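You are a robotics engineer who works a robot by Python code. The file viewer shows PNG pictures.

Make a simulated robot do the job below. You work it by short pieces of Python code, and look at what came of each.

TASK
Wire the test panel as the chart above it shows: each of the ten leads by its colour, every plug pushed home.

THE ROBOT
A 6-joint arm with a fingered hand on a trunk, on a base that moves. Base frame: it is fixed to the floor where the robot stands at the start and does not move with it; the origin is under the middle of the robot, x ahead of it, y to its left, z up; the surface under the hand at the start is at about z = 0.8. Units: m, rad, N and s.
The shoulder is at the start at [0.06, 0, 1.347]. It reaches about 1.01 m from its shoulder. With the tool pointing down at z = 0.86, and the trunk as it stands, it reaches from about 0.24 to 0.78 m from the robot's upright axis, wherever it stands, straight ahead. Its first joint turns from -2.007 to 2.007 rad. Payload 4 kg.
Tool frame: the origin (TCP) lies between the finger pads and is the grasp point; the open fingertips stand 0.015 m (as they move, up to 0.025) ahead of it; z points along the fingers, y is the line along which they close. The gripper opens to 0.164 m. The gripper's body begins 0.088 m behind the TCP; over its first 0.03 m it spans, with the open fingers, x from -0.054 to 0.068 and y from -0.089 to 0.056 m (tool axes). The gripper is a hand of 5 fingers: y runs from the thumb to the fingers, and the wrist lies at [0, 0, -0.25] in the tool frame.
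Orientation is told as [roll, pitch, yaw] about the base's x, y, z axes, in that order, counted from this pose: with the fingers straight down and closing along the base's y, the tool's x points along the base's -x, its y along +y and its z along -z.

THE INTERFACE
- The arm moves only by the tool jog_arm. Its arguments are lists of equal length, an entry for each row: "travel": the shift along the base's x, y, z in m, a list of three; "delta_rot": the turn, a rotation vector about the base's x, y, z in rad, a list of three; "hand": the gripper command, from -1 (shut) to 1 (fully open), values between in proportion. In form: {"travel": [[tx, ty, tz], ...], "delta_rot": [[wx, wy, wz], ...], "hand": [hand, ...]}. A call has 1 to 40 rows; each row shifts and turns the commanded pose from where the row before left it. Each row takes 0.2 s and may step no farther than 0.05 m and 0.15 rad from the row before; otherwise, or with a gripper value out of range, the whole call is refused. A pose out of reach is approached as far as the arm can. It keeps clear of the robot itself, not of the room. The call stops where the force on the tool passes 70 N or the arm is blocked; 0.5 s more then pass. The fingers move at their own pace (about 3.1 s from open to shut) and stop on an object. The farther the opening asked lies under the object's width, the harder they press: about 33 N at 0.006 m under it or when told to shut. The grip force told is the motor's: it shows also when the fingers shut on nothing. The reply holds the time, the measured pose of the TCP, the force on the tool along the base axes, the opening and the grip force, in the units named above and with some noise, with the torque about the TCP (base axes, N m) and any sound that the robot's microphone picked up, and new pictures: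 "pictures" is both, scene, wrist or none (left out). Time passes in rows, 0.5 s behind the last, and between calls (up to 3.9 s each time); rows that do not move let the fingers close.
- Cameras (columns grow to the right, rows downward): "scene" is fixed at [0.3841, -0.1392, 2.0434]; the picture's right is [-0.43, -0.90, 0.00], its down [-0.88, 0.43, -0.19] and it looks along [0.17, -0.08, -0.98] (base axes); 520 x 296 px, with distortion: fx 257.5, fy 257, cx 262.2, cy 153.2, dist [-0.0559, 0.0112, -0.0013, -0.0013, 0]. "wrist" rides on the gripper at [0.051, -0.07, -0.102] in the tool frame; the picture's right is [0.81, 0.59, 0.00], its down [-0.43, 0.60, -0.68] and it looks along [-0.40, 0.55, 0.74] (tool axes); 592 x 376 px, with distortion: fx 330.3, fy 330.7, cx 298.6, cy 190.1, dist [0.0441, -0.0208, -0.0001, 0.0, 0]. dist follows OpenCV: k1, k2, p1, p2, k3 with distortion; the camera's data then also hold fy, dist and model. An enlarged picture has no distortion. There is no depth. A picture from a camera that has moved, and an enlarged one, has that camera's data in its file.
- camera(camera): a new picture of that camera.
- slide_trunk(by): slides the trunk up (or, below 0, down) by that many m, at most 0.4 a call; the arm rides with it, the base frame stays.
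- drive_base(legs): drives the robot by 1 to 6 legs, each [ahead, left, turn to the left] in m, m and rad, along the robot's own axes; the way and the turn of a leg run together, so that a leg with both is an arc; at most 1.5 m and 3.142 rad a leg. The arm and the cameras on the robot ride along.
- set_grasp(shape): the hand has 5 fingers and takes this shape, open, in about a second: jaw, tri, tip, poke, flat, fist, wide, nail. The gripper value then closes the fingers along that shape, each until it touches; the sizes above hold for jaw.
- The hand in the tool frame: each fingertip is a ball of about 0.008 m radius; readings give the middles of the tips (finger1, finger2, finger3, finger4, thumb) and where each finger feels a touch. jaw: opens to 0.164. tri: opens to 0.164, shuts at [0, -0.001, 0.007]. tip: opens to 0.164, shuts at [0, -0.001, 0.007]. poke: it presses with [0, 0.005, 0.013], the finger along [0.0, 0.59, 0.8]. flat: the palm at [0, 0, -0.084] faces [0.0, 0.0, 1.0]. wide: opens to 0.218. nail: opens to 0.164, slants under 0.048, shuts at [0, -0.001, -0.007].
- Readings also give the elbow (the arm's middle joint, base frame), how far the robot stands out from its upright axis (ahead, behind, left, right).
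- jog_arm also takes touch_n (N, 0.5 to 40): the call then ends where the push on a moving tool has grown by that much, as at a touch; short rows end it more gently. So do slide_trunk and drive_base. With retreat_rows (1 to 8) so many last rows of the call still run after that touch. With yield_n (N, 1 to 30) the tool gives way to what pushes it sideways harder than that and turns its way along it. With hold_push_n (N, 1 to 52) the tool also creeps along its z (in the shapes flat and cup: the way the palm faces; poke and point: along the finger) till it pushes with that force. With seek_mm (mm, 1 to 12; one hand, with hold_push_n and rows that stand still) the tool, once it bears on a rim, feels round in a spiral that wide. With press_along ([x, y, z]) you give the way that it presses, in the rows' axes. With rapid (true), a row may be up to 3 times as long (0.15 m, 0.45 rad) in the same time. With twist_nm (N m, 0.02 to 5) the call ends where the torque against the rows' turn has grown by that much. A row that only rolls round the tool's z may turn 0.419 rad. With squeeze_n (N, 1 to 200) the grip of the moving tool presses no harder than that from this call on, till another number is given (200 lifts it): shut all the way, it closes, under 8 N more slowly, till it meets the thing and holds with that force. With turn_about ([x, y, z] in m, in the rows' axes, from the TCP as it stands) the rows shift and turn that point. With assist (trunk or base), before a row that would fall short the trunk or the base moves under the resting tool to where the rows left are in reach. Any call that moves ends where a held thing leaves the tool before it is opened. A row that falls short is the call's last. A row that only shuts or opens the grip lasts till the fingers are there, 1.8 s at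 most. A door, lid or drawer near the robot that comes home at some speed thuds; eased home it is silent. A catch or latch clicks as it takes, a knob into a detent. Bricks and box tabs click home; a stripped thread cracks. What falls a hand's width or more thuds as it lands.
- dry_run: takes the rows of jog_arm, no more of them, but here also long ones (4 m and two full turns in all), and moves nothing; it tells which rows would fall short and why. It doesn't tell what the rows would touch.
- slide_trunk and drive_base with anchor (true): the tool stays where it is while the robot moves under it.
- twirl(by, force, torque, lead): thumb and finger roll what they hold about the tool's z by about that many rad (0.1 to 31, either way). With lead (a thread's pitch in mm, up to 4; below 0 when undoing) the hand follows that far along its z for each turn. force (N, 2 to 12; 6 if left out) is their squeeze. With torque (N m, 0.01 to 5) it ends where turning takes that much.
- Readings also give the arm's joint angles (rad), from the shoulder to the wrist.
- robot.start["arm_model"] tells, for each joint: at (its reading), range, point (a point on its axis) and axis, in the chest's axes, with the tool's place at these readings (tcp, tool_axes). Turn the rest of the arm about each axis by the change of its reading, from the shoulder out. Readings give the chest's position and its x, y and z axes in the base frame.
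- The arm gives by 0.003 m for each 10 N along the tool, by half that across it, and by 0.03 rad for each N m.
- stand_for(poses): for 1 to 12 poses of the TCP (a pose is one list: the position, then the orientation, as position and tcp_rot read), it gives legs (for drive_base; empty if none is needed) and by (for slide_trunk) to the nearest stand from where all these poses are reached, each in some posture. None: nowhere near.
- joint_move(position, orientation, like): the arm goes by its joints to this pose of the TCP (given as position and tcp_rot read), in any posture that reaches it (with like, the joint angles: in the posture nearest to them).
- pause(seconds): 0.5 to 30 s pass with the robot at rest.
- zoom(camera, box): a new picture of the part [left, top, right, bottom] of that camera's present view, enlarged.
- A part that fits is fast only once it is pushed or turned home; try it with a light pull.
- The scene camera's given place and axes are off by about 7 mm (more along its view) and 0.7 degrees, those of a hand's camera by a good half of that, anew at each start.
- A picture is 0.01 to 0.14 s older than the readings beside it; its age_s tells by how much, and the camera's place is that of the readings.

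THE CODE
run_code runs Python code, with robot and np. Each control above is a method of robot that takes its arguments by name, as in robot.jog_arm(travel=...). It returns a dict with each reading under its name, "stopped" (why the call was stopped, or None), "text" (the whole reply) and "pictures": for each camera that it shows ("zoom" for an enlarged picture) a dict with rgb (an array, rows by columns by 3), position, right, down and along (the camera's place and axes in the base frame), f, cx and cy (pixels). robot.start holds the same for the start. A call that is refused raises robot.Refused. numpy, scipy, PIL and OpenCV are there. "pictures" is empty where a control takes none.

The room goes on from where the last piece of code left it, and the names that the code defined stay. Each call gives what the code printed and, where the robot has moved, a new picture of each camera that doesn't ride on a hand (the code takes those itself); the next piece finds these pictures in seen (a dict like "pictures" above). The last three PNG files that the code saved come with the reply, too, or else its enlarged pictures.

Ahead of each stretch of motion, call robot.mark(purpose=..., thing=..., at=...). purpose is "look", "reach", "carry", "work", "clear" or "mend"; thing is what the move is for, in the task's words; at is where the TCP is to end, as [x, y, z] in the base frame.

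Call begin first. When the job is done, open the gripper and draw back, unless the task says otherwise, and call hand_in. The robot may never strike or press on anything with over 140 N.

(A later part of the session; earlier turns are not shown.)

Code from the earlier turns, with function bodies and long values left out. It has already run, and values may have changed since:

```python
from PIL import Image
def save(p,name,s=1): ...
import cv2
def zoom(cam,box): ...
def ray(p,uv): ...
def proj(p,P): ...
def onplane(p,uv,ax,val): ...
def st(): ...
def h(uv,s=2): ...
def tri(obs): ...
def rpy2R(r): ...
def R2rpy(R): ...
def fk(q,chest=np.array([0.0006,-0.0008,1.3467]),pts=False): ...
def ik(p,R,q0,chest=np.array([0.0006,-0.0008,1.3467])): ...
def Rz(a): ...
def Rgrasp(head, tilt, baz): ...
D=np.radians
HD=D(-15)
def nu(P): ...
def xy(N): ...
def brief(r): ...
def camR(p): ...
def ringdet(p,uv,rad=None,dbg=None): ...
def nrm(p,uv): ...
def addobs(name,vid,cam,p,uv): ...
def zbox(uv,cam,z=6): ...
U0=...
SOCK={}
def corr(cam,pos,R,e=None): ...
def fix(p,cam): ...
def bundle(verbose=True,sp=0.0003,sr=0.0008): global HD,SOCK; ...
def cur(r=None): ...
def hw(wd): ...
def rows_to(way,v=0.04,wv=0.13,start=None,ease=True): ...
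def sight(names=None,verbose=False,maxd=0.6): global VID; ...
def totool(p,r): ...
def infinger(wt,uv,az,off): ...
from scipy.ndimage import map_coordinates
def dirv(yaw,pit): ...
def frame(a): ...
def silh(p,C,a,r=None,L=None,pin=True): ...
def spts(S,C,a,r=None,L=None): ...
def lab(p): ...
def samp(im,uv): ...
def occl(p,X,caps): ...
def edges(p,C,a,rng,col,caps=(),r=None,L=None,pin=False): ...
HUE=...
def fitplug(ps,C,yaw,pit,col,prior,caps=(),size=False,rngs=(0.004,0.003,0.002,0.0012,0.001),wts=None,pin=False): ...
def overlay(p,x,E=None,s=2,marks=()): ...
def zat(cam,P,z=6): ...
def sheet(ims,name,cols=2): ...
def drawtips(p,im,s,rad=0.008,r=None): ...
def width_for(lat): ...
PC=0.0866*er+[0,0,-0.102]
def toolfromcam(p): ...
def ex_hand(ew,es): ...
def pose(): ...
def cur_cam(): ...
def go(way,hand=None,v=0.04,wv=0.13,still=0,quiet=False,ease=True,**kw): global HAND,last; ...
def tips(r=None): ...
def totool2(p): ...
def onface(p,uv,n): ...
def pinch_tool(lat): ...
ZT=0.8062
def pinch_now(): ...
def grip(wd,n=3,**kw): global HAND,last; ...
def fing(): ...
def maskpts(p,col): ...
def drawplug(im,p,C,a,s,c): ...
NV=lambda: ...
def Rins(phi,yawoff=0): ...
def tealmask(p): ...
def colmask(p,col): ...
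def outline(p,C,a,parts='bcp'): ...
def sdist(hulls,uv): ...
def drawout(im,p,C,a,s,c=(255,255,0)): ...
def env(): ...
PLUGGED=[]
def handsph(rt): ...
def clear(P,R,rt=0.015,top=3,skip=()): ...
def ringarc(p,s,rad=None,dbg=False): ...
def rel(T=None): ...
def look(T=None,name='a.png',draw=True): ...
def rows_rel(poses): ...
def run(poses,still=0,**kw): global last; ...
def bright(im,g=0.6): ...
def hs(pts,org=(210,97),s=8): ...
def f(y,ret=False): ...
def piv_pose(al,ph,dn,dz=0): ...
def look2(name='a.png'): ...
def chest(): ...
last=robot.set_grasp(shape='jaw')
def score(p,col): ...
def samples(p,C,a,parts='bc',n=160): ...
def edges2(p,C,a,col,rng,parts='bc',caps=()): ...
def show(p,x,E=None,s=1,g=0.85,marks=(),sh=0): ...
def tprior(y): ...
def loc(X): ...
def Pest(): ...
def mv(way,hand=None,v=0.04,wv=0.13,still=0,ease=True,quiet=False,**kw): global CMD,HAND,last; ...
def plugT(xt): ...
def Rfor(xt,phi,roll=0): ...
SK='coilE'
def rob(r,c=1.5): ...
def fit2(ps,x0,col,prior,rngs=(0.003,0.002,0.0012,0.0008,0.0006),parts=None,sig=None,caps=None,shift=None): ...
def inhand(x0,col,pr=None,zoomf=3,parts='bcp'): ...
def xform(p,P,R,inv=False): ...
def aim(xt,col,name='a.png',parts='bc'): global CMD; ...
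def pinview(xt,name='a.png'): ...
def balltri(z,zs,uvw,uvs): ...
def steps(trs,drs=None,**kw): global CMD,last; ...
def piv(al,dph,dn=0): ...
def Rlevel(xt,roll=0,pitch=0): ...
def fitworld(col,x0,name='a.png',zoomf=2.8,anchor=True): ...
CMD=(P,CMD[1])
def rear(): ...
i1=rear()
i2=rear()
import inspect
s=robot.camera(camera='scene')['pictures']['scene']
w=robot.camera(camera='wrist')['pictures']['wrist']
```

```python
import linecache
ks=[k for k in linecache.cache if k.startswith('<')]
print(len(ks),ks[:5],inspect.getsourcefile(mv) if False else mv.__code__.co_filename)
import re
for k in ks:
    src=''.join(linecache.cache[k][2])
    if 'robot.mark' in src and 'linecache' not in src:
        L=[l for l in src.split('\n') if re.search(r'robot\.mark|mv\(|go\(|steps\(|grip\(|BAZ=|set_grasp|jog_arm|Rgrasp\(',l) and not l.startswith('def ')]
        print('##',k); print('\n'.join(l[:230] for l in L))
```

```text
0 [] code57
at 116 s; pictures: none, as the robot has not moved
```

```python
ks=[k for k in linecache.cache if re.fullmatch(r'code\d+',k)]
print(len(ks))
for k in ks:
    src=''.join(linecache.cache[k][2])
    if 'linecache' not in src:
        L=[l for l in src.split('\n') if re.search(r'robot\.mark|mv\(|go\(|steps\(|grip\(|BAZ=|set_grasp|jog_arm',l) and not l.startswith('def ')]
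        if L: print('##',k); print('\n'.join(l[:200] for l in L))
```

```text
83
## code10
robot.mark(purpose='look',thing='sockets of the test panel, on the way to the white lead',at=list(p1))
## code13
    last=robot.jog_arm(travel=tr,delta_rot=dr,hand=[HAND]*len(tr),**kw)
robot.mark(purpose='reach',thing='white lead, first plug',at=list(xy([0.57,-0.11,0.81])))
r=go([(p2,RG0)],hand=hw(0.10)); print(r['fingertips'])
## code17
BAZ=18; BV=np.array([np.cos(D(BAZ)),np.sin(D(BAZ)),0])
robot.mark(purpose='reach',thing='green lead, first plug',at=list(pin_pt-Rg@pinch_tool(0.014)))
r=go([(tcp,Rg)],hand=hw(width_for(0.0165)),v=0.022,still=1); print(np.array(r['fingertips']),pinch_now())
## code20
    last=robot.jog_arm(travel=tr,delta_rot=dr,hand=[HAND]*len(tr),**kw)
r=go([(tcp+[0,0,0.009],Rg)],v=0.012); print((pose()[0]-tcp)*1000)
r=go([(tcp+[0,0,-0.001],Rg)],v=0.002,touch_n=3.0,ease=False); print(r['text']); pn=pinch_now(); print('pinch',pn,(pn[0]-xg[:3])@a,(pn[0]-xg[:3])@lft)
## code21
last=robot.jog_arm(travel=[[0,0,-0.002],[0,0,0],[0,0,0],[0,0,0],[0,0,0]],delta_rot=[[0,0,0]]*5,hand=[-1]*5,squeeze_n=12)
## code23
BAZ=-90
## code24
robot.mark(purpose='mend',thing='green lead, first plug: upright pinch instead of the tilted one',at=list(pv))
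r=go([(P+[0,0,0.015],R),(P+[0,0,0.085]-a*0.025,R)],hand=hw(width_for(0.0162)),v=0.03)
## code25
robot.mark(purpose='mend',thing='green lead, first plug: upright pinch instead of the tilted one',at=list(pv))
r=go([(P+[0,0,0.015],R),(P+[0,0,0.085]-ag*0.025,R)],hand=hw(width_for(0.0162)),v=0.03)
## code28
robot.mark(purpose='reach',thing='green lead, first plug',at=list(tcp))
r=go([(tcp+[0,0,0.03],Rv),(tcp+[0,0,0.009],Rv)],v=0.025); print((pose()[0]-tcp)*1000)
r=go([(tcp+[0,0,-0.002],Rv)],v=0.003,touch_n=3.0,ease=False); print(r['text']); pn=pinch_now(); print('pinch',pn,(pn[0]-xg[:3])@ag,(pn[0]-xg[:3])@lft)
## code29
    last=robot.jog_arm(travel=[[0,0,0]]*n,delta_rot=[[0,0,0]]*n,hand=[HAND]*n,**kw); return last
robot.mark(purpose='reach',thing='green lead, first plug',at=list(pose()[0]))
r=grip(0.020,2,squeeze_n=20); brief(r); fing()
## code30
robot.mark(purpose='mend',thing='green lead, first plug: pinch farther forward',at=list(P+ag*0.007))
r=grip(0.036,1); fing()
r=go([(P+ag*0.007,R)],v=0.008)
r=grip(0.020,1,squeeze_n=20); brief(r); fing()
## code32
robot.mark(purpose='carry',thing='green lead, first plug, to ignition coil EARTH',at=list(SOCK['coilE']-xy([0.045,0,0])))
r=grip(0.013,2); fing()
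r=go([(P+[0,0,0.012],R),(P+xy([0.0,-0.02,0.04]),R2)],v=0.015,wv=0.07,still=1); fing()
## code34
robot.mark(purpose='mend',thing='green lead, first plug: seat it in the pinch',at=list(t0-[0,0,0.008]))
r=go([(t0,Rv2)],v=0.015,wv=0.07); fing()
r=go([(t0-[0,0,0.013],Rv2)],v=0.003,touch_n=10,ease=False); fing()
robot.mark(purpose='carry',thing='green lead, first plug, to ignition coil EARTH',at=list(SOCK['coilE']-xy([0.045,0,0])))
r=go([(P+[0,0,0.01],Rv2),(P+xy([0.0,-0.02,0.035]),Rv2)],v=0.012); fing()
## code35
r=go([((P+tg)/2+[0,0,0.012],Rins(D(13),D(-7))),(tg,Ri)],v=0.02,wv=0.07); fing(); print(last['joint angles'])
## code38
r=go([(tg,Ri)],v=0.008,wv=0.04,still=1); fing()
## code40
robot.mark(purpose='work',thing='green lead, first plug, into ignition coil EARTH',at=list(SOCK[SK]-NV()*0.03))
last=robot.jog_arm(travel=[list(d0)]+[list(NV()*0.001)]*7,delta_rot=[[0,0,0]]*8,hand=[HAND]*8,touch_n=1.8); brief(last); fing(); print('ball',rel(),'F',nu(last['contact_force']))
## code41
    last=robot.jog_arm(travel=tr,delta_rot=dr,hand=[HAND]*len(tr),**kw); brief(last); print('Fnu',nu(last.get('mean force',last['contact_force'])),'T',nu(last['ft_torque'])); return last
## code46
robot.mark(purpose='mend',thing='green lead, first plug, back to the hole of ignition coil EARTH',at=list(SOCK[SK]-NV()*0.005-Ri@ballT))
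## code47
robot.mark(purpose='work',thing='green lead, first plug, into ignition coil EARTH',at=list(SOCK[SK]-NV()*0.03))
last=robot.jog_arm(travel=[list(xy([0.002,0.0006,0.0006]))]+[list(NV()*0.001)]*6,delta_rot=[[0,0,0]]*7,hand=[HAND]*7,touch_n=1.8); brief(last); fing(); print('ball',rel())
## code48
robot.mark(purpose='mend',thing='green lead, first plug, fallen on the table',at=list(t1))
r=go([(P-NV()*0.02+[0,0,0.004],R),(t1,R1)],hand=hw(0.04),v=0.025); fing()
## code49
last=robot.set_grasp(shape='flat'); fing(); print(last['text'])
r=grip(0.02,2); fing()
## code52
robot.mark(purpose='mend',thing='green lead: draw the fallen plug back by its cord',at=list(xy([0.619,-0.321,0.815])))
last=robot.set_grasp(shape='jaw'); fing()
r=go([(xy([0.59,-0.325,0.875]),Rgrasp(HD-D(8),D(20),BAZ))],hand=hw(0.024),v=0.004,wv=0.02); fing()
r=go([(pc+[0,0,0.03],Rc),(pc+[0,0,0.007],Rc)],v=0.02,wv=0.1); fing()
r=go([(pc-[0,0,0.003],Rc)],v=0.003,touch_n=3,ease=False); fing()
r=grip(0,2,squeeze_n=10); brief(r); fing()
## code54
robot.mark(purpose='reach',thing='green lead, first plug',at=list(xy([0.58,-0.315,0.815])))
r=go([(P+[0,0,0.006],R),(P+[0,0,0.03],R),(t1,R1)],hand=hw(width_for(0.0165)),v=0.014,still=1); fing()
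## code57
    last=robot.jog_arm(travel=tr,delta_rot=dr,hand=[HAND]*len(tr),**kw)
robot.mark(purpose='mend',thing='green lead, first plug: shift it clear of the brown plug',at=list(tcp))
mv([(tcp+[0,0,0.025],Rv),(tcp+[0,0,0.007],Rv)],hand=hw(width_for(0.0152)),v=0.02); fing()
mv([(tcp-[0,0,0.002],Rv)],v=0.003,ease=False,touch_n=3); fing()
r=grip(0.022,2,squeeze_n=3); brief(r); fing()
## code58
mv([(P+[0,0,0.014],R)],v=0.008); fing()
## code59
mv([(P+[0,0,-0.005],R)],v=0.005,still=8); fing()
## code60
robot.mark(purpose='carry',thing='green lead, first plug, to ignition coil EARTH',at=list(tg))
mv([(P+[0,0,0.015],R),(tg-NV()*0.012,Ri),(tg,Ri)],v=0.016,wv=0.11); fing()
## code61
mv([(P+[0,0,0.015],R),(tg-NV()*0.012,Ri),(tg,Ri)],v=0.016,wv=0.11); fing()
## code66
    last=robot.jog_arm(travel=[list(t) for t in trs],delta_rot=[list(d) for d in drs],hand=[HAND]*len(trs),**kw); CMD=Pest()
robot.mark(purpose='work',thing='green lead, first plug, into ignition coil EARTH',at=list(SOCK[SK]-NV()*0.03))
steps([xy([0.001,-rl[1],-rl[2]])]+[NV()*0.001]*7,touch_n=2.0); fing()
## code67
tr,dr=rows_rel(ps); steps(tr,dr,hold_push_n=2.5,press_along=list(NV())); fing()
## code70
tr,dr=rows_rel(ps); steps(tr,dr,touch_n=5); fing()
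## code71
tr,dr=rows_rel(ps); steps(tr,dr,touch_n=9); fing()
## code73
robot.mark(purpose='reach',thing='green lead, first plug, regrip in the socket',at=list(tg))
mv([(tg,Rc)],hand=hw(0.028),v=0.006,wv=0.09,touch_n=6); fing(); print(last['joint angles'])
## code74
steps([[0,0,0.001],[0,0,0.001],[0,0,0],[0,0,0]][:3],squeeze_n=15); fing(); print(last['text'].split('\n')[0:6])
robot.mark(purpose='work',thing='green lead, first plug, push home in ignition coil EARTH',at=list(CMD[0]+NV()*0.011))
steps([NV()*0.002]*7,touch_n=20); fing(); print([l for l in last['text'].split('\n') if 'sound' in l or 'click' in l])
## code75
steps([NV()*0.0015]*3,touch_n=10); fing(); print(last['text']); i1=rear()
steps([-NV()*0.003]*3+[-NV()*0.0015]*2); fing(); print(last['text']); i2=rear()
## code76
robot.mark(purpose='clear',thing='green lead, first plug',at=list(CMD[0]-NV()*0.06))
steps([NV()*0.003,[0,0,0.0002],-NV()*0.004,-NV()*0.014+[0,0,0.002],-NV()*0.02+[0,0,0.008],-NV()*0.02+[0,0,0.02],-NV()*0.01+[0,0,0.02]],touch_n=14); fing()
at 116 s; pictures: none, as the robot has not moved
```

```python
def topview(nr=(0.33,0.73),ur=(-0.45,0.34),ppm=2000,z=0.803,g=0.75):
    """ortho mosaic of the table from enlarged scene pictures"""
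    base=fix(robot.camera(camera='scene')['pictures']['scene'],'scene')
    ns=np.arange(nr[1],nr[0],-1/ppm); us=np.arange(ur[1],ur[0],-1/ppm)
    N,U=np.meshgrid(ns,us,indexing='ij'); X=xy(np.stack([N,U,np.full_like(N,z)],-1).reshape(-1,3))
    uv=proj(base,X); out=np.zeros((len(X),3),np.float32); best=np.full(len(X),-1.)
    lo,hi=uv.min(0),uv.max(0); nx=int(np.ceil((hi[0]-lo[0])/78)); ny=int(np.ceil((hi[1]-lo[1])/42))
    for i in range(nx):
        for j in range(ny):
            c=lo+(hi-lo)*[(i+.5)/nx,(j+.5)/ny]; zp=fix(zoom('scene',zbox(c,'scene',6)),'scene'); q=proj(zp,X); H_,W_=zp['rgb'].shape[:2]
            m=np.minimum(np.minimum(q[:,0],W_-1-q[:,0]),np.minimum(q[:,1],H_-1-q[:,1])); k=(m>0)&(m>best)
            for ch in range(3): out[k,ch]=map_coordinates(zp['rgb'][...,ch].astype(np.float32),[q[k,1],q[k,0]],order=3,mode='nearest')
            best[k]=m[k]
    im=bright(np.clip(out.reshape(len(ns),len(us),3),0,255),g).copy()
    for n_ in np.arange(np.ceil(nr[0]*20)/20,nr[1],0.05):
        y=int((nr[1]-n_)*ppm); cv2.line(im,(0,y),(10,y),(255,255,255),1); cv2.putText(im,'%.2f'%n_,(12,y+4),0,0.4,(255,255,255),1)
    for u_ in np.arange(np.ceil(ur[0]*20)/20,ur[1],0.05):
        x=int((ur[1]-u_)*ppm); cv2.line(im,(x,len(ns)-10),(x,len(ns)),(255,255,255),1); cv2.putText(im,'%.2f'%u_,(x-16,len(ns)-14),0,0.4,(255,255,255),1)
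    return im
Image.fromarray(topview()).save('a.png')
Image.fromarray(topview((0.42,0.66),(-0.36,0.08),3500)).save('b.png')
```

```text
at 116 s; pictures: a.png, b.png
```

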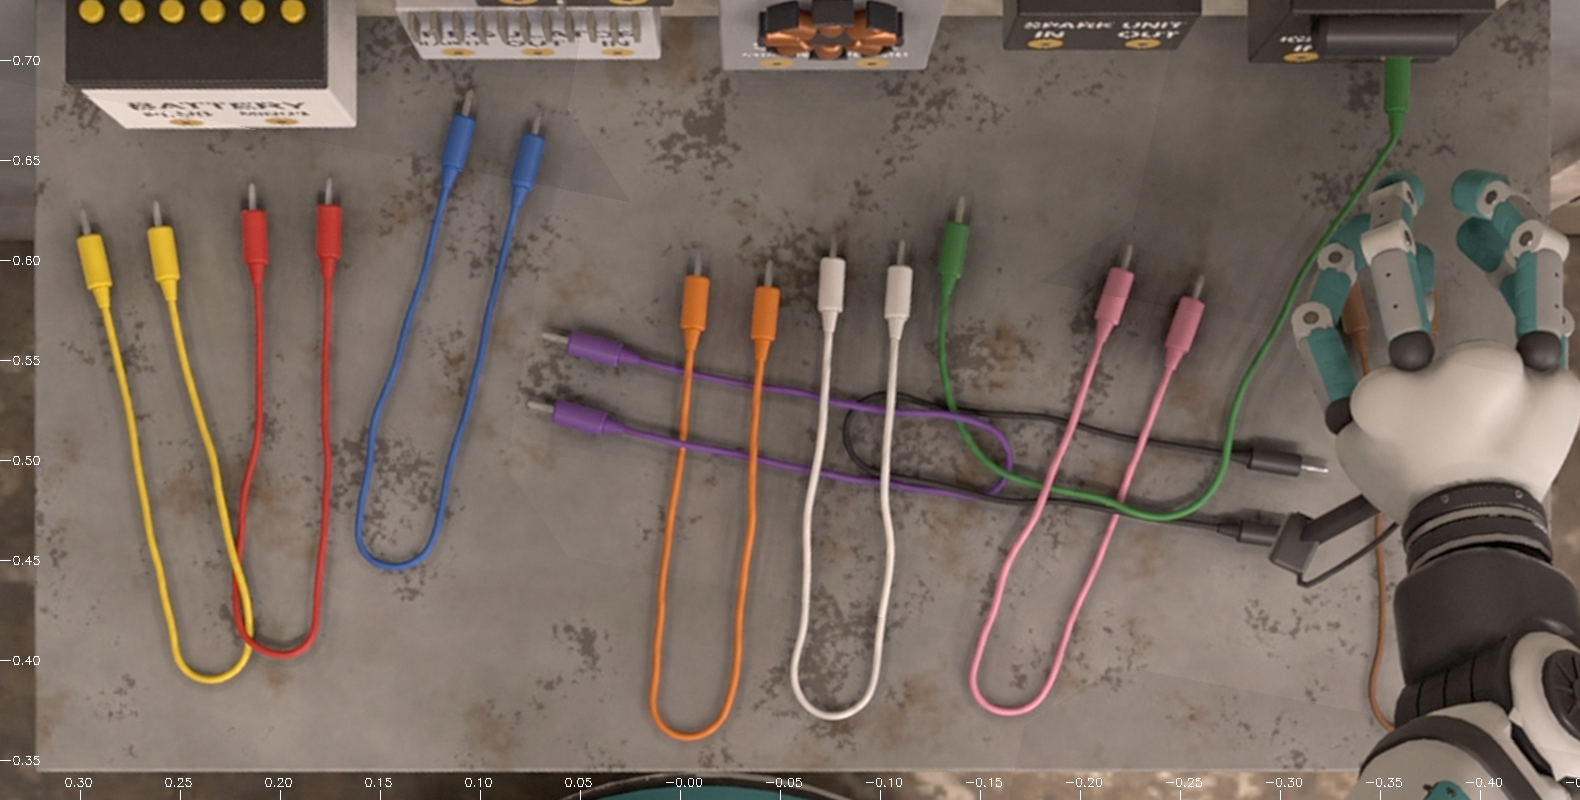

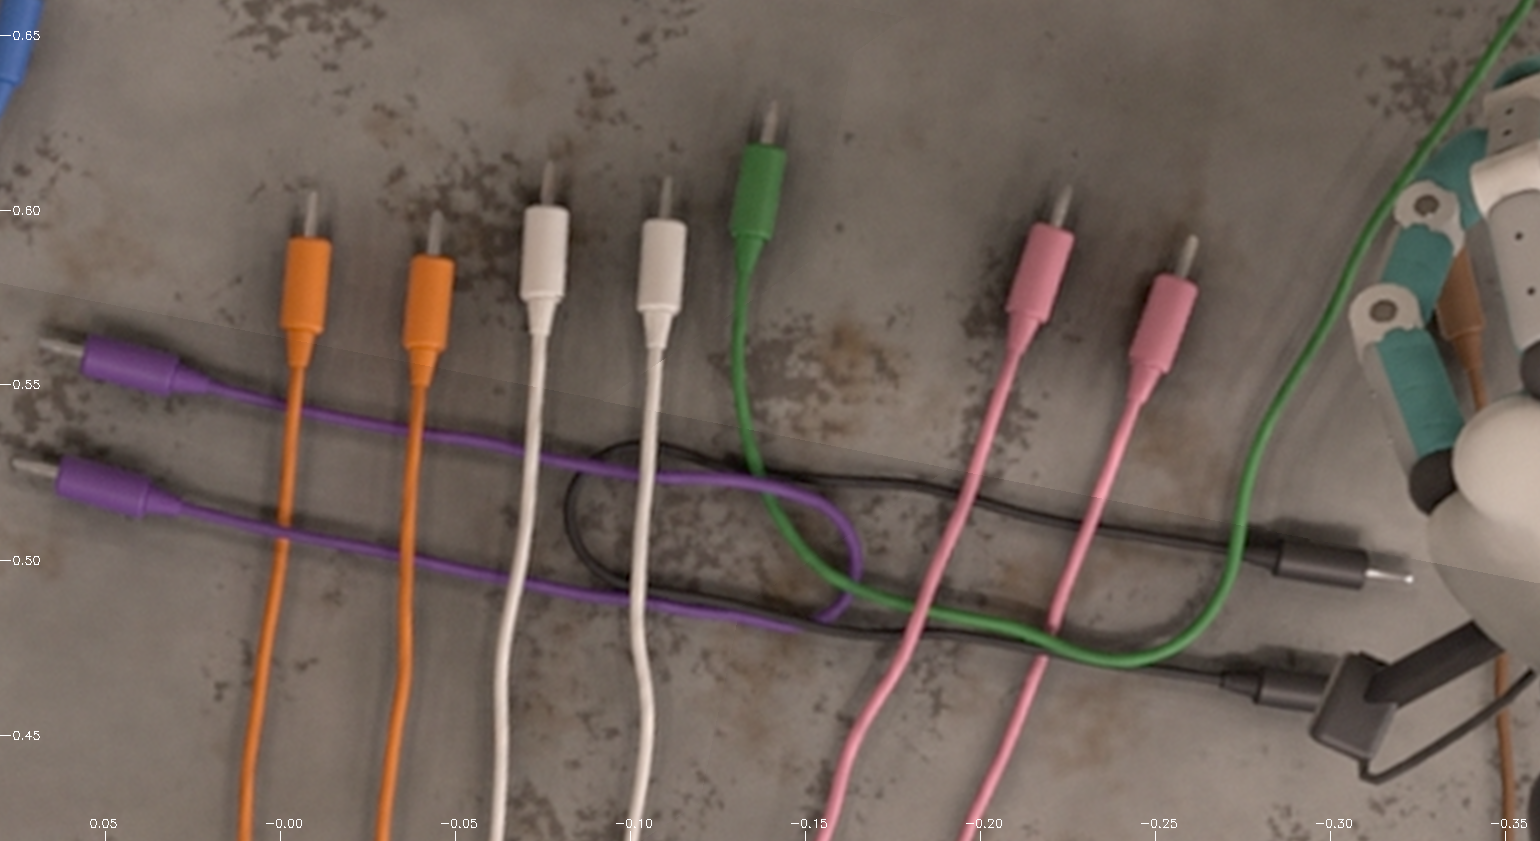

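```python
BAZ=90; TILT=45
PAIR={90:(1,2),162:(2,3),18:(0,1),-90:(1,2)}
def eB(): return np.array([np.cos(D(BAZ)),np.sin(D(BAZ)),0])
def pinchT(r): return eB()*r*np.cos(D(36))+[0,0,0.007]
def pinchM():
    t=np.array(last['fingertips']); i,j=PAIR[BAZ]; return (t[i]+t[j])/2
def wr(r): return 2*(r-0.008)
def Rb(head,t=None): return Rgrasp(head,D(TILT if t is None else t),BAZ)
def onscene(col,n,u,yaw,name=None):
    x0=np.r_[xy([n,u,ZT]),HD+D(yaw),0]; zs=zat('scene',x0[:3],6)
    x,E,q=fit2([zs],x0,col,tprior,rngs=(0.004,0.003,0.002,0.0012,0.0008),sig=[0.0004])
    print(col,'nu',np.round(nu(x[:3]),4),'yaw',round(np.degrees(x[3]-HD),1),q['n'],q['med'],q['sd'])
    c=(proj(zs,x[:3])[0]*4).astype(int); im=show(zs,x,None,4); im=np.pad(im,((300,300),(300,300),(0,0)))[c[1]+50:c[1]+550,c[0]+50:c[0]+550]
    if name: Image.fromarray(im).save(name)
    return x,im
xw2,i1=onscene('white',0.584,-0.109,-3); xw1,i2=onscene('white',0.588,-0.075,-2); sheet([i1,i2],'a.png')
def turnpath(P0,R0,P1,t1,head1,baz1,t0,head0,baz0,n=6,arc=(0,0,0)):
    W=[]
    for k in range(1,n+1):
        s=k/n; W.append((P0+(P1-P0)*s+xy(arc)*np.sin(np.pi*s),Rgrasp(head0+(head1-head0)*s,D(t0+(t1-t0)*s),baz0+(baz1-baz0)*s)))
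    return W
aw=dirv(xw2[3],0); Rp=Rb(xw2[3]); pre=xw2[:3]-aw*0.0223-Rp@pinchT(0.022)+[0,0,0.045]-aw*0.01
W=turnpath(CMD[0],CMD[1],pre,45,xw2[3],-270,62,HD,-90,arc=(-0.02,0,0.03))
for P,R in W: print(np.round(nu(P),3),clear(P,R,0.04),np.round(nu(P+R@PC),3))
tr,dr,ps=rows_to(W,0.04,0.14,start=CMD); print(len(tr)); print(robot.dry_run(travel=tr,delta_rot=dr,hand=[0]*len(tr))['text'])
for s in ['spaI','staP','regO','coilI','lampE','keyO','bat+','fusI']:
    R=Rb(HD)
    print(s,[clear(SOCK[s]-NV()*(0.045-d)-R@pinchT(0.0163),R,0.0163,2) for d in (0.005,0.014)])
```

```text
white nu [ 0.5831 -0.1088  0.8065] yaw -4.4 [74] 0.19 [0.2 0.1 0.4 0.4 1.7]
white nu [ 0.5869 -0.0753  0.8065] yaw -3.3 [74] 0.22 [0.2 0.1 0.4 0.3 1.7]
[ 0.579 -0.305  0.917] [(61.0, 'cyl', 'f2.0'), (69.7, 'table', 'f5.1'), (73.9, 'coil', 'f2.0')] [ 0.475 -0.225  0.939]
[ 0.566 -0.265  0.922] [(70.4, 'table', 'f4.1'), (75.3, 'cyl', 'f2.0'), (88.2, 'coil', 'f2.0')] [ 0.488 -0.177  0.986]
[ 0.557 -0.226  0.919] [(70.9, 'table', 'f4.1'), (94.5, 'cyl', 'f2.0'), (97.7, 'lamp', 'f1.1')] [ 0.508 -0.154  1.021]
[ 0.554 -0.186  0.908] [(64.0, 'table', 'f3.1'), (101.4, 'spa', 'f1.0'), (103.2, 'lamp', 'f1.1')] [ 0.527 -0.149  1.034]
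[ 0.555 -0.147  0.891] [(44.9, 'table', 'f3.1'), (85.9, 'coils', 'f5.1'), (95.7, 'sta', 'f5.0')] [ 0.536 -0.154  1.023]
[ 0.558 -0.107  0.869] [(32.1, 'table', 'f2.0'), (75.1, 'coils', 'f5.1'), (86.8, 'sta', 'f5.1')] [ 0.532 -0.156  0.991]
25
every row is in reach
fingertips at the last pose, as now bent (base frame): [[0.514, -0.267, 0.869], [0.499, -0.252, 0.85], [0.509, -0.224, 0.849], [0.53, -0.221, 0.87], [0.534, -0.248, 0.882]]
spaI [[(8.6, 'spa', 'f5.1'), (27.8, 'sta', 'f4.1')], [(-0.4, 'spa', 'f5.1'), (20.8, 'sta', 'f4.1')]]
staP [[(1.1, 'coils', 'f5.1'), (8.6, 'sta', 'f5.1')], [(-7.9, 'coils', 'f5.1'), (-0.4, 'sta', 'f5.1')]]
regO [[(-2.1, 'fins', 'f5.1'), (8.6, 'reg', 'f5.1')], [(-9.1, 'fins', 'f5.1'), (-0.4, 'reg', 'f5.1')]]
coilI [[(-2.6, 'cyl', 'f5.1'), (8.6, 'coil', 'f5.1')], [(-9.9, 'cyl', 'f5.1'), (-0.4, 'coil', 'f5.1')]]
lampE [[(-10.5, 'dome', 'f5.1'), (8.6, 'lamp', 'f5.1')], [(-11.5, 'dome', 'f5.2'), (-0.4, 'lamp', 'f5.1')]]
keyO [[(6.3, 'keyk', 'f5.2'), (8.6, 'key', 'f5.1')], [(-0.4, 'key', 'f5.1'), (5.8, 'keyk', 'f5.2')]]
bat+ [[(8.6, 'bat', 'f5.1'), (35.1, 'table', 'f2.0')], [(-0.4, 'bat', 'f5.1'), (35.1, 'table', 'f2.0')]]
fusI [[(8.6, 'fus', 'f5.1'), (40.7, 'board', 'f5.1')], [(-0.4, 'fus', 'f5.1'), (31.7, 'board', 'f5.1')]]
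at 116 s; pictures: scene, a.png
```

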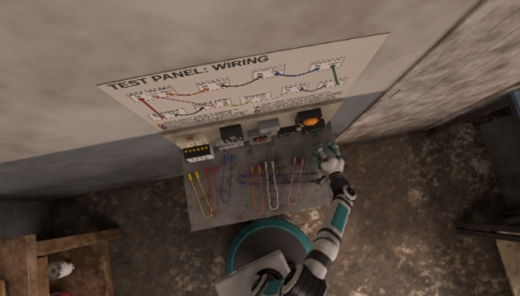

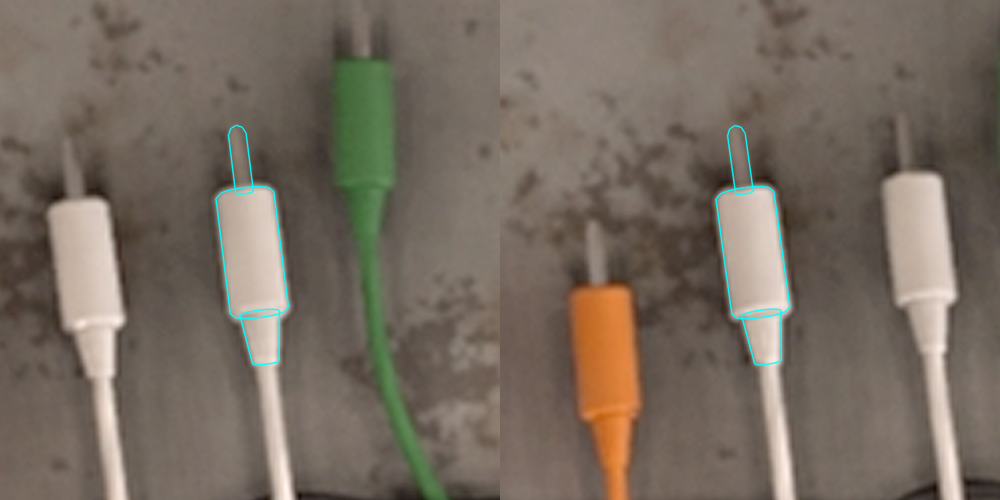

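```python
robot.mark(purpose='reach',thing='white lead, first plug',at=list(pre-[0,0,0.045]+aw*0.01))
mv(W,hand=hw(0.06),v=0.04,wv=0.14,still=1); fing(); print(last['joint angles'])
def handcaps(P,R,extra=0.0):
    tt=np.array(last['fingertips']); c,r_,_=handsph(np.mean(np.hypot(tt[:,0],tt[:,1]))); return [(P+R@cc,rr+extra) for cc,rr in zip(c,r_)]
def wview(Pw,zf,P=None,R=None):
    """enlarged wrist picture, placed in the world by the tracked hand pose"""
    P=CMD[0] if P is None else P; R=CMD[1] if R is None else R
    raw=totool2(robot.camera(camera='wrist')['pictures']['wrist']); uv=proj(raw,R.T@(Pw-P))[0]
    return xform(totool2(zoom('wrist',zbox(uv,'wrist',zf))),P,R)
def ontable(col,x0,name='a.png',zf=3.2):
    z=wview(x0[:3],zf)
    x,E,q=fit2([z],x0,col,tprior,rngs=(0.004,0.003,0.002,0.0012,0.0008),caps=[handcaps(*CMD)])
    print(col,'nu',np.round(nu(x[:3]),4),'d',np.round(nu(x[:3]-x0[:3])*1000,1),'yaw',round(np.degrees(x[3]-HD),1),'pitch',round(np.degrees(x[4]),1),q['n'],q['med'],q['sd'])
    im=show(z,x,E[0],1.5,None)
    if name: Image.fromarray(im).save(name)
    return x,im
xg,im=ontable('white',xw2)
w=robot.camera(camera='wrist')['pictures']['wrist']; save(w,'b.png',2)
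```

```text
t 122.7 nu [ 0.5567 -0.1057  0.869 ] err [-1.8  1.2 -0.1] F [ 0.  -0.9 -0.4] stop None
r [38.  37.9 38.9 37.7 37.9] z [6.6 5.5 6.3 6.5 5.6] gap 44.8 w 0.0617 g 0.0 touch None
[0.571, -0.042, 0.0, 2.395, 1.478, 0.168, 1.494]
white nu [ 0.5831 -0.1088  0.8065] d [ 0.   0.  -0.1] yaw -4.4 pitch -1.1 [0] None [ 5.   5.   0.4 17.2  1.7]
at 123 s; pictures: scene, a.png, b.png
```

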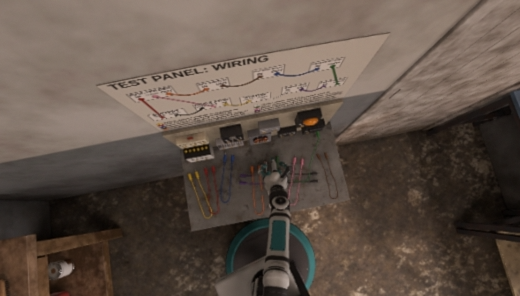

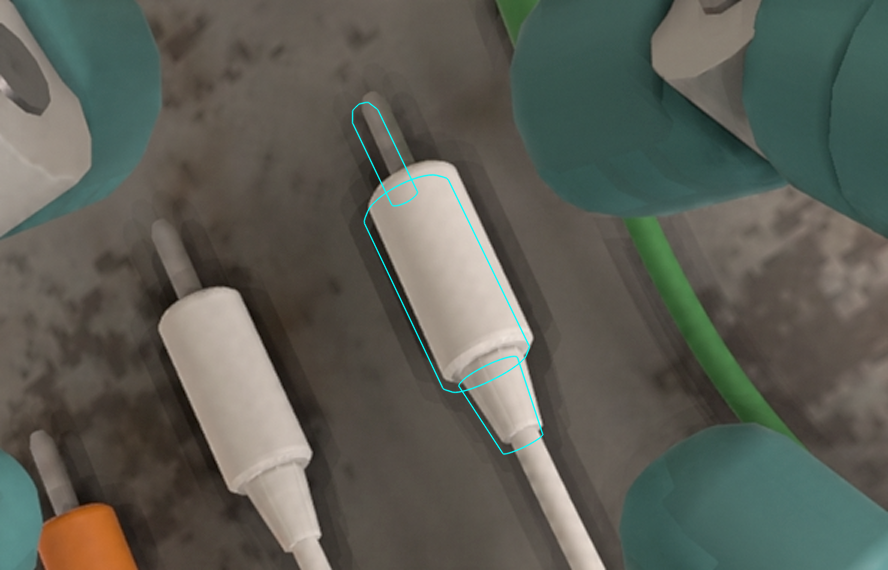

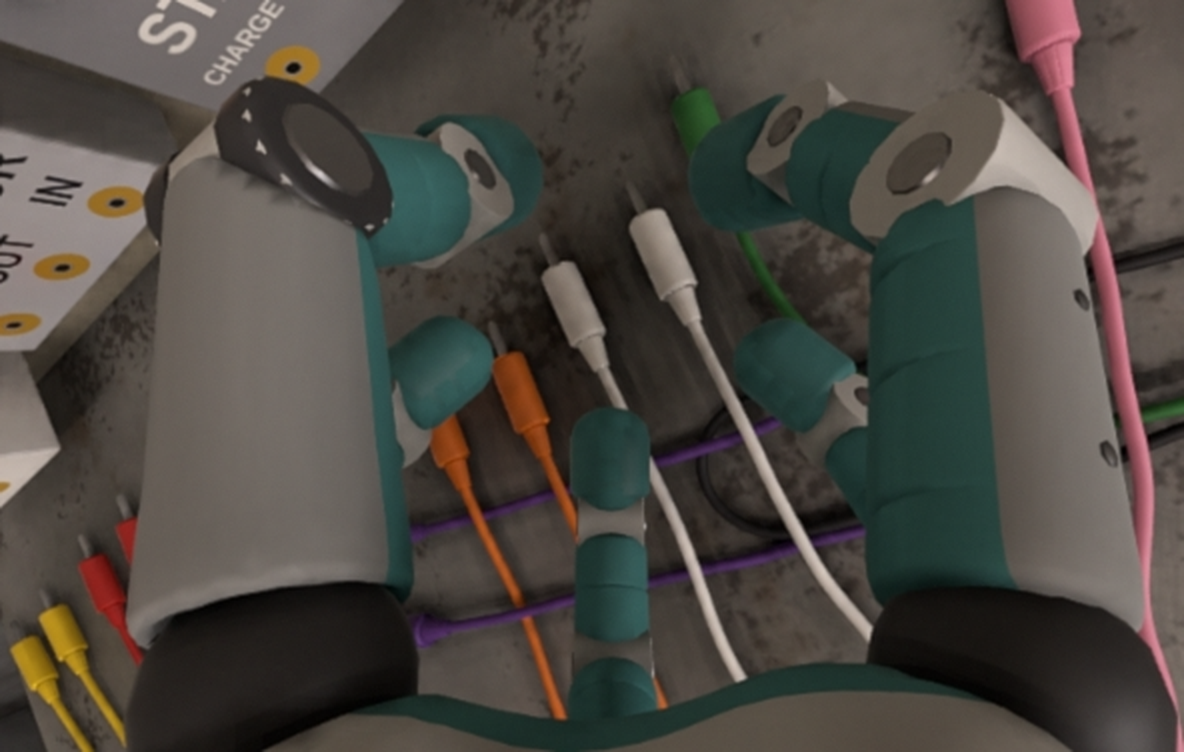

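```python
def handcaps(P,R,extra=0.0):
    tt=np.array(last['fingertips']); c,r_,nm=handsph(np.mean(np.hypot(tt[:,0],tt[:,1]))); return [(P+R@cc,rr+extra) for cc,rr,k in zip(c,r_,nm) if k[0]=='f']
xg,im=ontable('white',xw2)
print(robot.start['arm_model'])
q0=np.array(last['joint angles'])
for cz in (0.70,0.78,0.85,1.25,1.35,1.45):
    ch=np.array([0.0006,-0.0005,cz]); print('chest',cz)
    for nm,P,hd,tl in [('y1',(0.58,0.29,0.81),8,45),('w',(0.565,-0.1,0.81),0,45),('pur',(0.52,0.025,0.81),80,45),('blk',(0.47,-0.275,0.81),-95,45),('br',(0.56,-0.39,0.81),0,45),
        ('bat+',(0.63,0.237,0.844),0,45),('staC',(0.65,-0.05,0.844),0,45),('staC',(0.66,-0.05,0.844),0,62),('coilI',(0.66,-0.3,0.857),0,62),('fusI',(0.66,0.237,1.016),0,45),('key',(0.65,0.015,1.0),0,45),('key',(0.65,0.015,1.0),0,62),('lampE',(0.66,-0.3,1.0),0,62)]:
        R=Rgrasp(HD+D(hd),D(tl),BAZ); p=xy(P)-R@pinchT(0.016)
        q,e=ik(p,R,[0.25-1.5*P[1],0.1,0,2.0,0,0.6,0] if cz<1 else [0.25-1.5*P[1],0.8,0,2.0,0,-0.6,0],ch); pts=nu(fk(q,ch,True)); print('  ',nm,tl,np.round(q,2),round(e,4),'elbow',np.round(pts[2],2))
```

```text
white nu [ 0.584  -0.1101  0.8071] d [ 0.9 -1.3  0.5] yaw -5.3 pitch -3.0 [74] 0.52 [0.1 0.1 0.4 0.4 1.5]
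{'at': [0.98088, 0.15062, 0.0, 2.17765, -0.00017, 0.81315, -2.5515], 'range': [[-1.95477, 1.95477], [-0.31416, 2.70526], [0.0, 0.0], [0.03491, 2.56563], [-2.86234, 2.86234], [-1.41372, 1.41372], [-3.00197, 3.00197]], 'point': [[0.0595, 0.0003, -0.0996], [0.0595, 0.0003, 0.0004], [0.0683, -0.0128, 0.105], [0.1102, -0.0756, 0.3433], [0.1774, -0.1759, 0.2828], [0.2886, -0.3419, 0.094], [0.2886, -0.3419, 0.024]], 'axis': [[0.0004, -0.0003, -1.0], [0.8309, 0.5564, 0.0002], [0.0, 0.0, 0.0], [0.8309, 0.5564, 0.0002], [0.4045, -0.6039, -0.6868], [0.8309, 0.5565, 0.0], [0.0003, -0.0004, -1.0]], 'slides': [False, False, False, False, False, False, False], 'tcp': [0.2887, -0.342, -0.156], 'tool_axes': [[-1.0, 0.0, -0.0003], [0.0, 1.0, -0.0004], [0.0003, -0.0004, -1.0]]}
chest 0.7
   y1 45 [-0.37 -0.03  0.    1.83 -0.54  0.69 -2.36] 0.0 elbow [0.08 0.03 1.05]
   w 45 [ 0.58 -0.25  0.    2.04  0.4   0.63  2.57] 0.0 elbow [0.01 0.03 1.05]
   pur 45 [0.61 0.05 0.   1.74 0.77 1.54 1.29] 0.0 elbow [ 0.11 -0.01  1.05]
   blk 45 [ 0.52  0.    0.    1.79 -0.81  1.28 -1.54] 0.0 elbow [0.1  0.   1.05]
   br 45 [1.14 0.23 0.   1.53 0.73 0.97 1.96] 0.0 elbow [ 0.13 -0.08  1.04]
   bat+ 45 [-0.26  0.03  0.    1.67 -0.51  0.78 -2.39] 0.0 elbow [0.1  0.04 1.05]
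   staC 45 [ 0.4  -0.06  0.    1.77  0.18  0.65  2.89] 0.0 elbow [0.08 0.01 1.05]
   staC 62 [ 0.42 -0.14  0.    2.01  3.78 -0.25 -0.7 ] 0.0 elbow [0.05 0.02 1.06]
   coilI 62 [0.94 0.15 0.   1.65 1.08 0.69 1.81] 0.0 elbow [ 0.13 -0.04  1.04]
   fusI 45 [-0.23  0.22  0.    1.01 -0.36  1.2  -2.66] 0.0 elbow [0.16 0.07 1.04]
   key 45 [ 0.25 -0.    0.    1.33 -0.    1.03 -3.14] 0.0 elbow [0.1  0.01 1.05]
   key 62 [ 0.25 -0.19  0.    1.66 -0.    0.59 -3.14] 0.0 elbow [0.03 0.01 1.05]
   lampE 62 [0.94 0.17 0.   1.27 0.79 0.91 2.21] 0.0 elbow [ 0.13 -0.05  1.04]
chest 0.78
   y1 45 [-0.37  0.02  0.    1.97 -0.7   0.53 -2.16] 0.0 elbow [0.1  0.04 1.13]
   w 45 [ 0.58 -0.2   0.    2.2   0.56  0.44  2.39] 0.0 elbow [0.03 0.02 1.13]
   pur 45 [0.61 0.1  0.   1.88 0.78 1.4  1.15] 0.0 elbow [ 0.13 -0.01  1.13]
   blk 45 [ 0.52  0.05  0.    1.94 -0.86  1.15 -1.38] 0.0 elbow [ 0.11 -0.    1.13]
   br 45 [1.14 0.27 0.   1.67 0.83 0.83 1.79] 0.0 elbow [ 0.14 -0.09  1.11]
   bat+ 45 [-0.26  0.07  0.    1.84 -0.63  0.62 -2.23] 0.0 elbow [0.11 0.05 1.13]
   staC 45 [ 0.4  -0.02  0.    1.94  0.25  0.46  2.81] 0.0 elbow [0.09 0.01 1.13]
   staC 62 [ 0.42 -0.07  0.    2.14  1.6   0.15  1.47] 0.0 elbow [0.07 0.01 1.14]
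   coilI 62 [0.94 0.2  0.   1.79 1.31 0.62 1.52] 0.0 elbow [ 0.14 -0.05  1.12]
   fusI 45 [-0.23  0.13  0.    1.33 -0.4   0.99 -2.56] 0.0 elbow [0.13 0.05 1.12]
   key 45 [ 0.25 -0.06  0.    1.59 -0.    0.83 -3.14] 0.0 elbow [0.08 0.01 1.13]
   key 62 [ 0.25 -0.21  0.    1.88 -0.    0.39 -3.14] 0.0 elbow [0.02 0.01 1.13]
   lampE 62 [0.94 0.14 0.   1.51 0.93 0.77 2.  ] 0.0 elbow [ 0.13 -0.04  1.12]
chest 0.85
   y1 45 [-0.37  0.11  0.    2.07 -0.96  0.41 -1.87] 0.0 elbow [0.12 0.06 1.2 ]
   w 45 [ 0.58 -0.1   0.    2.3   0.9   0.3   2.03] 0.0 elbow [0.06 0.01 1.21]
   pur 45 [0.61 0.18 0.   1.97 0.81 1.28 1.03] 0.0 elbow [ 0.15 -0.02  1.19]
   blk 45 [ 0.52  0.14  0.    2.03 -0.93  1.05 -1.23] 0.0 elbow [ 0.14 -0.01  1.19]
   br 45 [1.14 0.34 0.   1.76 0.96 0.74 1.62] 0.0 elbow [ 0.15 -0.1   1.17]
   bat+ 45 [-0.26  0.13  0.    1.94 -0.82  0.49 -2.01] 0.0 elbow [0.13 0.06 1.2 ]
   staC 45 [0.4  0.04 0.   2.05 0.38 0.29 2.66] 0.0 elbow [0.11 0.01 1.2 ]
   staC 62 [0.42 0.03 0.   2.23 2.47 0.24 0.57] 0.0 elbow [0.11 0.01 1.2 ]
   coilI 62 [0.94 0.28 0.   1.87 1.54 0.6  1.24] 0.0 elbow [ 0.16 -0.07  1.18]
   fusI 45 [-0.23  0.11  0.    1.53 -0.46  0.83 -2.47] 0.0 elbow [0.13 0.05 1.2 ]
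   key 45 [ 0.25 -0.07  0.    1.77 -0.    0.65 -3.14] 0.0 elbow [0.07 0.01 1.2 ]
   key 62 [ 0.25 -0.19  0.    2.04 -3.14 -0.21  0.  ] 0.0 elbow [0.03 0.01 1.2 ]
   lampE 62 [0.94 0.15 0.   1.66 1.1  0.68 1.79] 0.0 elbow [ 0.13 -0.04  1.19]
chest 1.25
   y1 45 [-0.37  1.05  0.    1.92  0.58 -0.64 -3.27] 0.0 elbow [0.32 0.2  1.39]
   w 45 [ 0.58  1.01  0.    2.14 -0.33 -0.8   3.14] 0.0 elbow [ 0.36 -0.09  1.41]
   pur 45 [0.61 1.07 0.   1.83 1.18 0.85 0.31] 0.0 elbow [ 0.37 -0.1   1.38]
   blk 45 [ 0.52  1.06  0.    1.89 -1.55  0.77 -0.28] 0.0 elbow [ 0.37 -0.07  1.39]
   br 45 [1.14 1.14 0.   1.62 1.85 0.61 0.52] 0.0 elbow [ 0.27 -0.25  1.36]
   bat+ 45 [-0.26  0.98  0.    1.9   0.69 -0.57 -3.38] 0.0 elbow [0.33 0.17 1.42]
   staC 45 [ 0.4   0.95  0.    2.   -0.19 -0.6   3.19] 0.0 elbow [ 0.36 -0.03  1.42]
   staC 62 [ 0.42  1.09  0.    2.01 -0.17 -1.04  3.15] 0.0 elbow [ 0.38 -0.04  1.38]
   coilI 62 [ 0.94  1.14  0.    1.7  -0.83 -0.86  3.39] 0.0 elbow [ 0.32 -0.2   1.36]
   fusI 45 [-0.23  0.59  0.    1.97 -1.96  0.36 -0.81] 0.0 elbow [0.26 0.12 1.52]
   key 45 [ 0.25  0.52  0.    2.17  0.   -0.33 -3.14] 0.0 elbow [0.27 0.01 1.54]
   key 62 [ 0.25  0.62  0.    2.28  0.   -0.84 -3.14] 0.0 elbow [0.29 0.01 1.52]
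   lampE 62 [ 0.94  0.78  0.    1.89 -0.96 -0.76  3.58] 0.0 elbow [ 0.27 -0.16  1.47]
chest 1.35
   y1 45 [-0.37  1.32  0.    1.72  0.54 -0.7  -3.21] 0.0 elbow [0.34 0.22 1.4 ]
   w 45 [ 0.58  1.3   0.    1.93 -0.31 -0.87  3.1 ] 0.0 elbow [ 0.39 -0.1   1.41]
   pur 45 [0.61 1.34 0.   1.63 1.23 0.83 0.23] 0.0 elbow [ 0.39 -0.11  1.39]
   blk 45 [ 0.52  1.33  0.    1.68 -1.62  0.77 -0.18] 0.0 elbow [ 0.4  -0.08  1.4 ]
   br 45 [ 1.14  1.4   0.    1.41 11.33 -0.62 -8.98] 0.0 elbow [ 0.28 -0.26  1.37]
   bat+ 45 [-0.26  1.25  0.    1.72  0.62 -0.63 -3.29] 0.0 elbow [0.36 0.18 1.43]
   staC 45 [ 0.4   1.23  0.    1.82 -0.17 -0.69  3.17] 0.0 elbow [ 0.4  -0.04  1.43]
   staC 62 [ 0.42  1.38  0.    1.78 -0.17 -1.1   3.14] 0.0 elbow [ 0.41 -0.04  1.38]
   coilI 62 [ 0.94  1.41  0.    1.48 -0.81 -0.89  3.35] 0.0 elbow [ 0.33 -0.21  1.37]
   fusI 45 [-0.23  0.82  0.    1.9   3.98  0.45 -6.72] 0.0 elbow [0.31 0.15 1.56]
   key 45 [ 0.25  0.79  0.    2.09  0.   -0.53 -3.14] 0.0 elbow [0.34 0.01 1.57]
   key 62 [ 0.25  0.92  0.    2.15  0.   -1.01 -3.14] 0.0 elbow [0.36 0.01 1.53]
   lampE 62 [ 0.94  1.03  0.    1.77 -0.86 -0.84  3.43] 0.0 elbow [ 0.31 -0.19  1.5 ]
chest 1.45
   y1 45 [-0.37  1.61  0.    1.43  0.54 -0.7  -3.22] 0.0 elbow [0.34 0.22 1.4 ]
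   w 45 [ 0.58  1.58  0.    1.65 -0.3  -0.87  3.1 ] 0.0 elbow [ 0.39 -0.1   1.41]
   pur 45 [0.61 1.63 0.   1.33 1.23 0.83 0.24] 0.0 elbow [ 0.39 -0.11  1.39]
   blk 45 [ 0.52  1.61  0.    1.4  -1.62  0.77 -0.19] 0.0 elbow [ 0.4  -0.08  1.4 ]
   br 45 [ 1.14  1.7   0.    1.09 -1.27 -0.61  3.63] 0.0 elbow [ 0.28 -0.25  1.37]
   bat+ 45 [-0.26  1.52  0.    1.46  0.6  -0.65 -3.27] 0.0 elbow [0.37 0.19 1.43]
   staC 45 [ 0.4   1.5   0.    1.56 -0.17 -0.71  3.16] 0.0 elbow [ 0.41 -0.04  1.43]
   staC 62 [ 0.42  1.66  0.    1.48 -0.17 -1.08  3.14] 0.0 elbow [ 0.4  -0.04  1.38]
   coilI 62 [ 0.94  1.7   0.    1.16 -0.82 -0.88  3.37] 0.0 elbow [ 0.32 -0.2   1.37]
   fusI 45 [-0.23  1.08  0.    1.77  0.69 -0.54 -3.4 ] 0.0 elbow [0.35 0.17 1.58]
   key 45 [ 0.25  1.07  0.    1.94  0.   -0.65 -3.14] 0.0 elbow [0.39 0.01 1.59]
   key 62 [ 0.25  1.21  0.    1.96  0.   -1.11 -3.14] 0.0 elbow [0.4  0.01 1.54]
   lampE 62 [ 0.94  1.29  0.    1.59 -0.81 -0.89  3.36] 0.0 elbow [ 0.33 -0.21  1.51]
at 123 s; pictures: a.png
```

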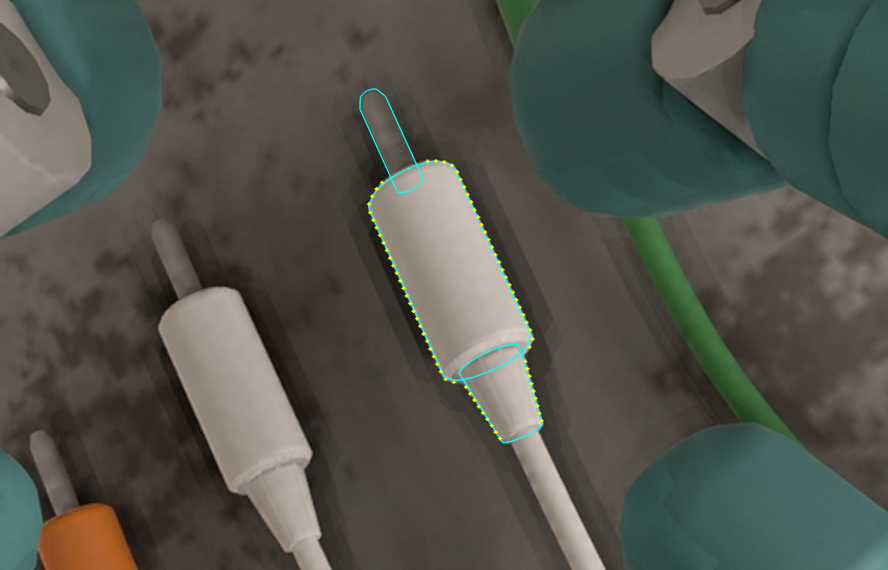

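```python
robot.mark(purpose='reach',thing='white lead, first plug',at=list(pre-[0,0,0.045]+aw*0.01))
last=robot.slide_trunk(by=-0.2,anchor=True); print(last['text']); 
CMD=Pest(); print(nu(CMD[0]))
xg,im=ontable('white',xw2)
```

```text
time_s: 125.2
position: [0.5127, -0.2403, 0.8705]
tcp_rot: [-0.788, 0.005, 1.24]
contact_force: [0.2, -0.6, 0.3]
ft_torque: [0.0, -0.01, -0.01]
width: 0.0618
grasp_force: 0.1
shape: jaw
fingertips: [[0.036, -0.0122, 0.0066], [0.022, 0.0308, 0.0055], [-0.0228, 0.0315, 0.0063], [-0.0356, -0.0124, 0.0065], [-0.0001, -0.0379, 0.0056]]
joint angles: [0.571, -0.239, 0.0, 2.232, 0.428, 0.408, 2.573]
elbow: [0.0202, 0.025, 1.1782]
out of reach, approached as far as the arm can: row 1
trunk travel left (down, up): [-0.351, 0.639]
robot x, y, heading: [-0.0009, 0.0006, -0.001]
stands out: [0.555, 0.308, 0.308, 0.308]
chest position: [0.0, 0.0001, 0.8243]
chest axes: [[1.0, 0.0, -0.0003], [0.0, 1.0, -0.0004], [0.0003, 0.0004, 1.0]]
[ 0.5566 -0.1055  0.8701]
white nu [ 0.5822 -0.109   0.8071] d [-0.9 -0.2  0.6] yaw -5.3 pitch -3.0 [74] 0.55 [0.1 0.1 0.4 0.4 1.5]
at 125 s; pictures: scene, a.png
```

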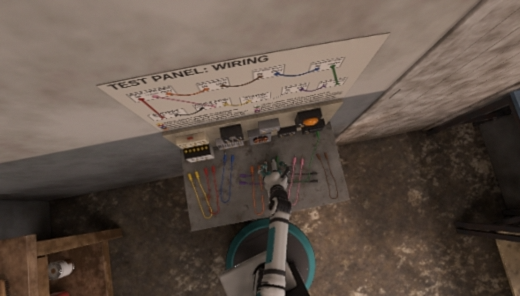

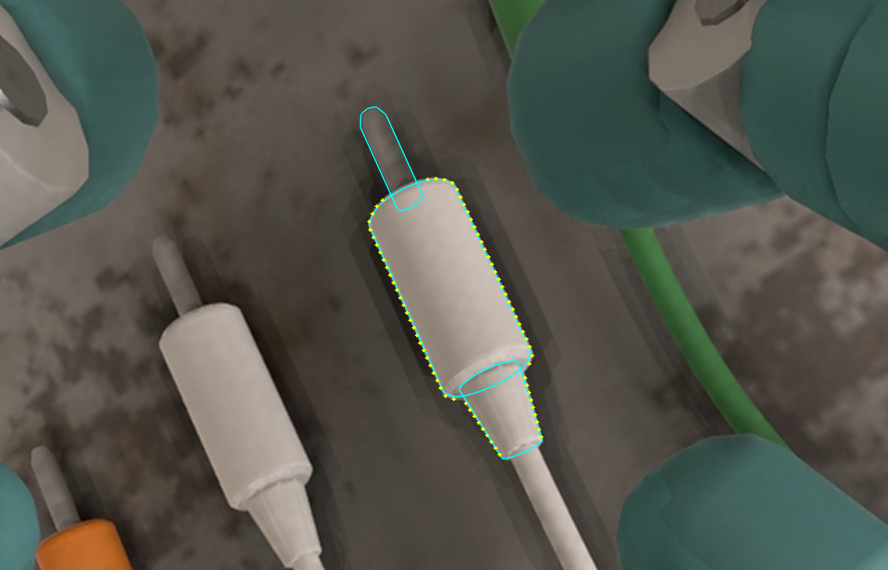

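```python
aw=dirv(xg[3],0); Rp=Rb(xg[3]); pp=xg[:3]-aw*0.0223; pp[2]=0.8085; tcp=pp-Rp@pinchT(0.022)
robot.mark(purpose='reach',thing='white lead, first plug',at=list(tcp))
mv([(tcp+[0,0,0.022],Rp),(tcp+[0,0,0.007],Rp)],hand=hw(wr(0.022)),v=0.014); fing()
def relplug(x):
    a=dirv(x[3],0); Pm=CMD[0]+CMD[1]@pinchM(); d=Pm-x[:3]; return np.round(np.array([d@a,d@frame(a)[0],d[2]])*1000,1)
x1,im=ontable('white',xg,zf=3.5); print('pinch rel plug',relplug(x1))
```

```text
t 126.7 nu [ 0.5678 -0.1076  0.8323] err [ 0.2  0.  -0.7] F [0.1 0.2 0.8] stop None
r [20.4 22.1 20.8 20.7 22.4] z [5.  6.3 6.7 5.1 6. ] gap 26.0 w 0.0295 g 0.0 touch None
white nu [ 0.5824 -0.1091  0.8066] d [ 0.2 -0.1 -0.5] yaw -6.2 pitch -1.8 [35] 0.08 [0.2 0.1 0.4 0.6 1.6]
pinch rel plug [-22.3  -0.4   9.6]
at 127 s; pictures: scene, a.png
```

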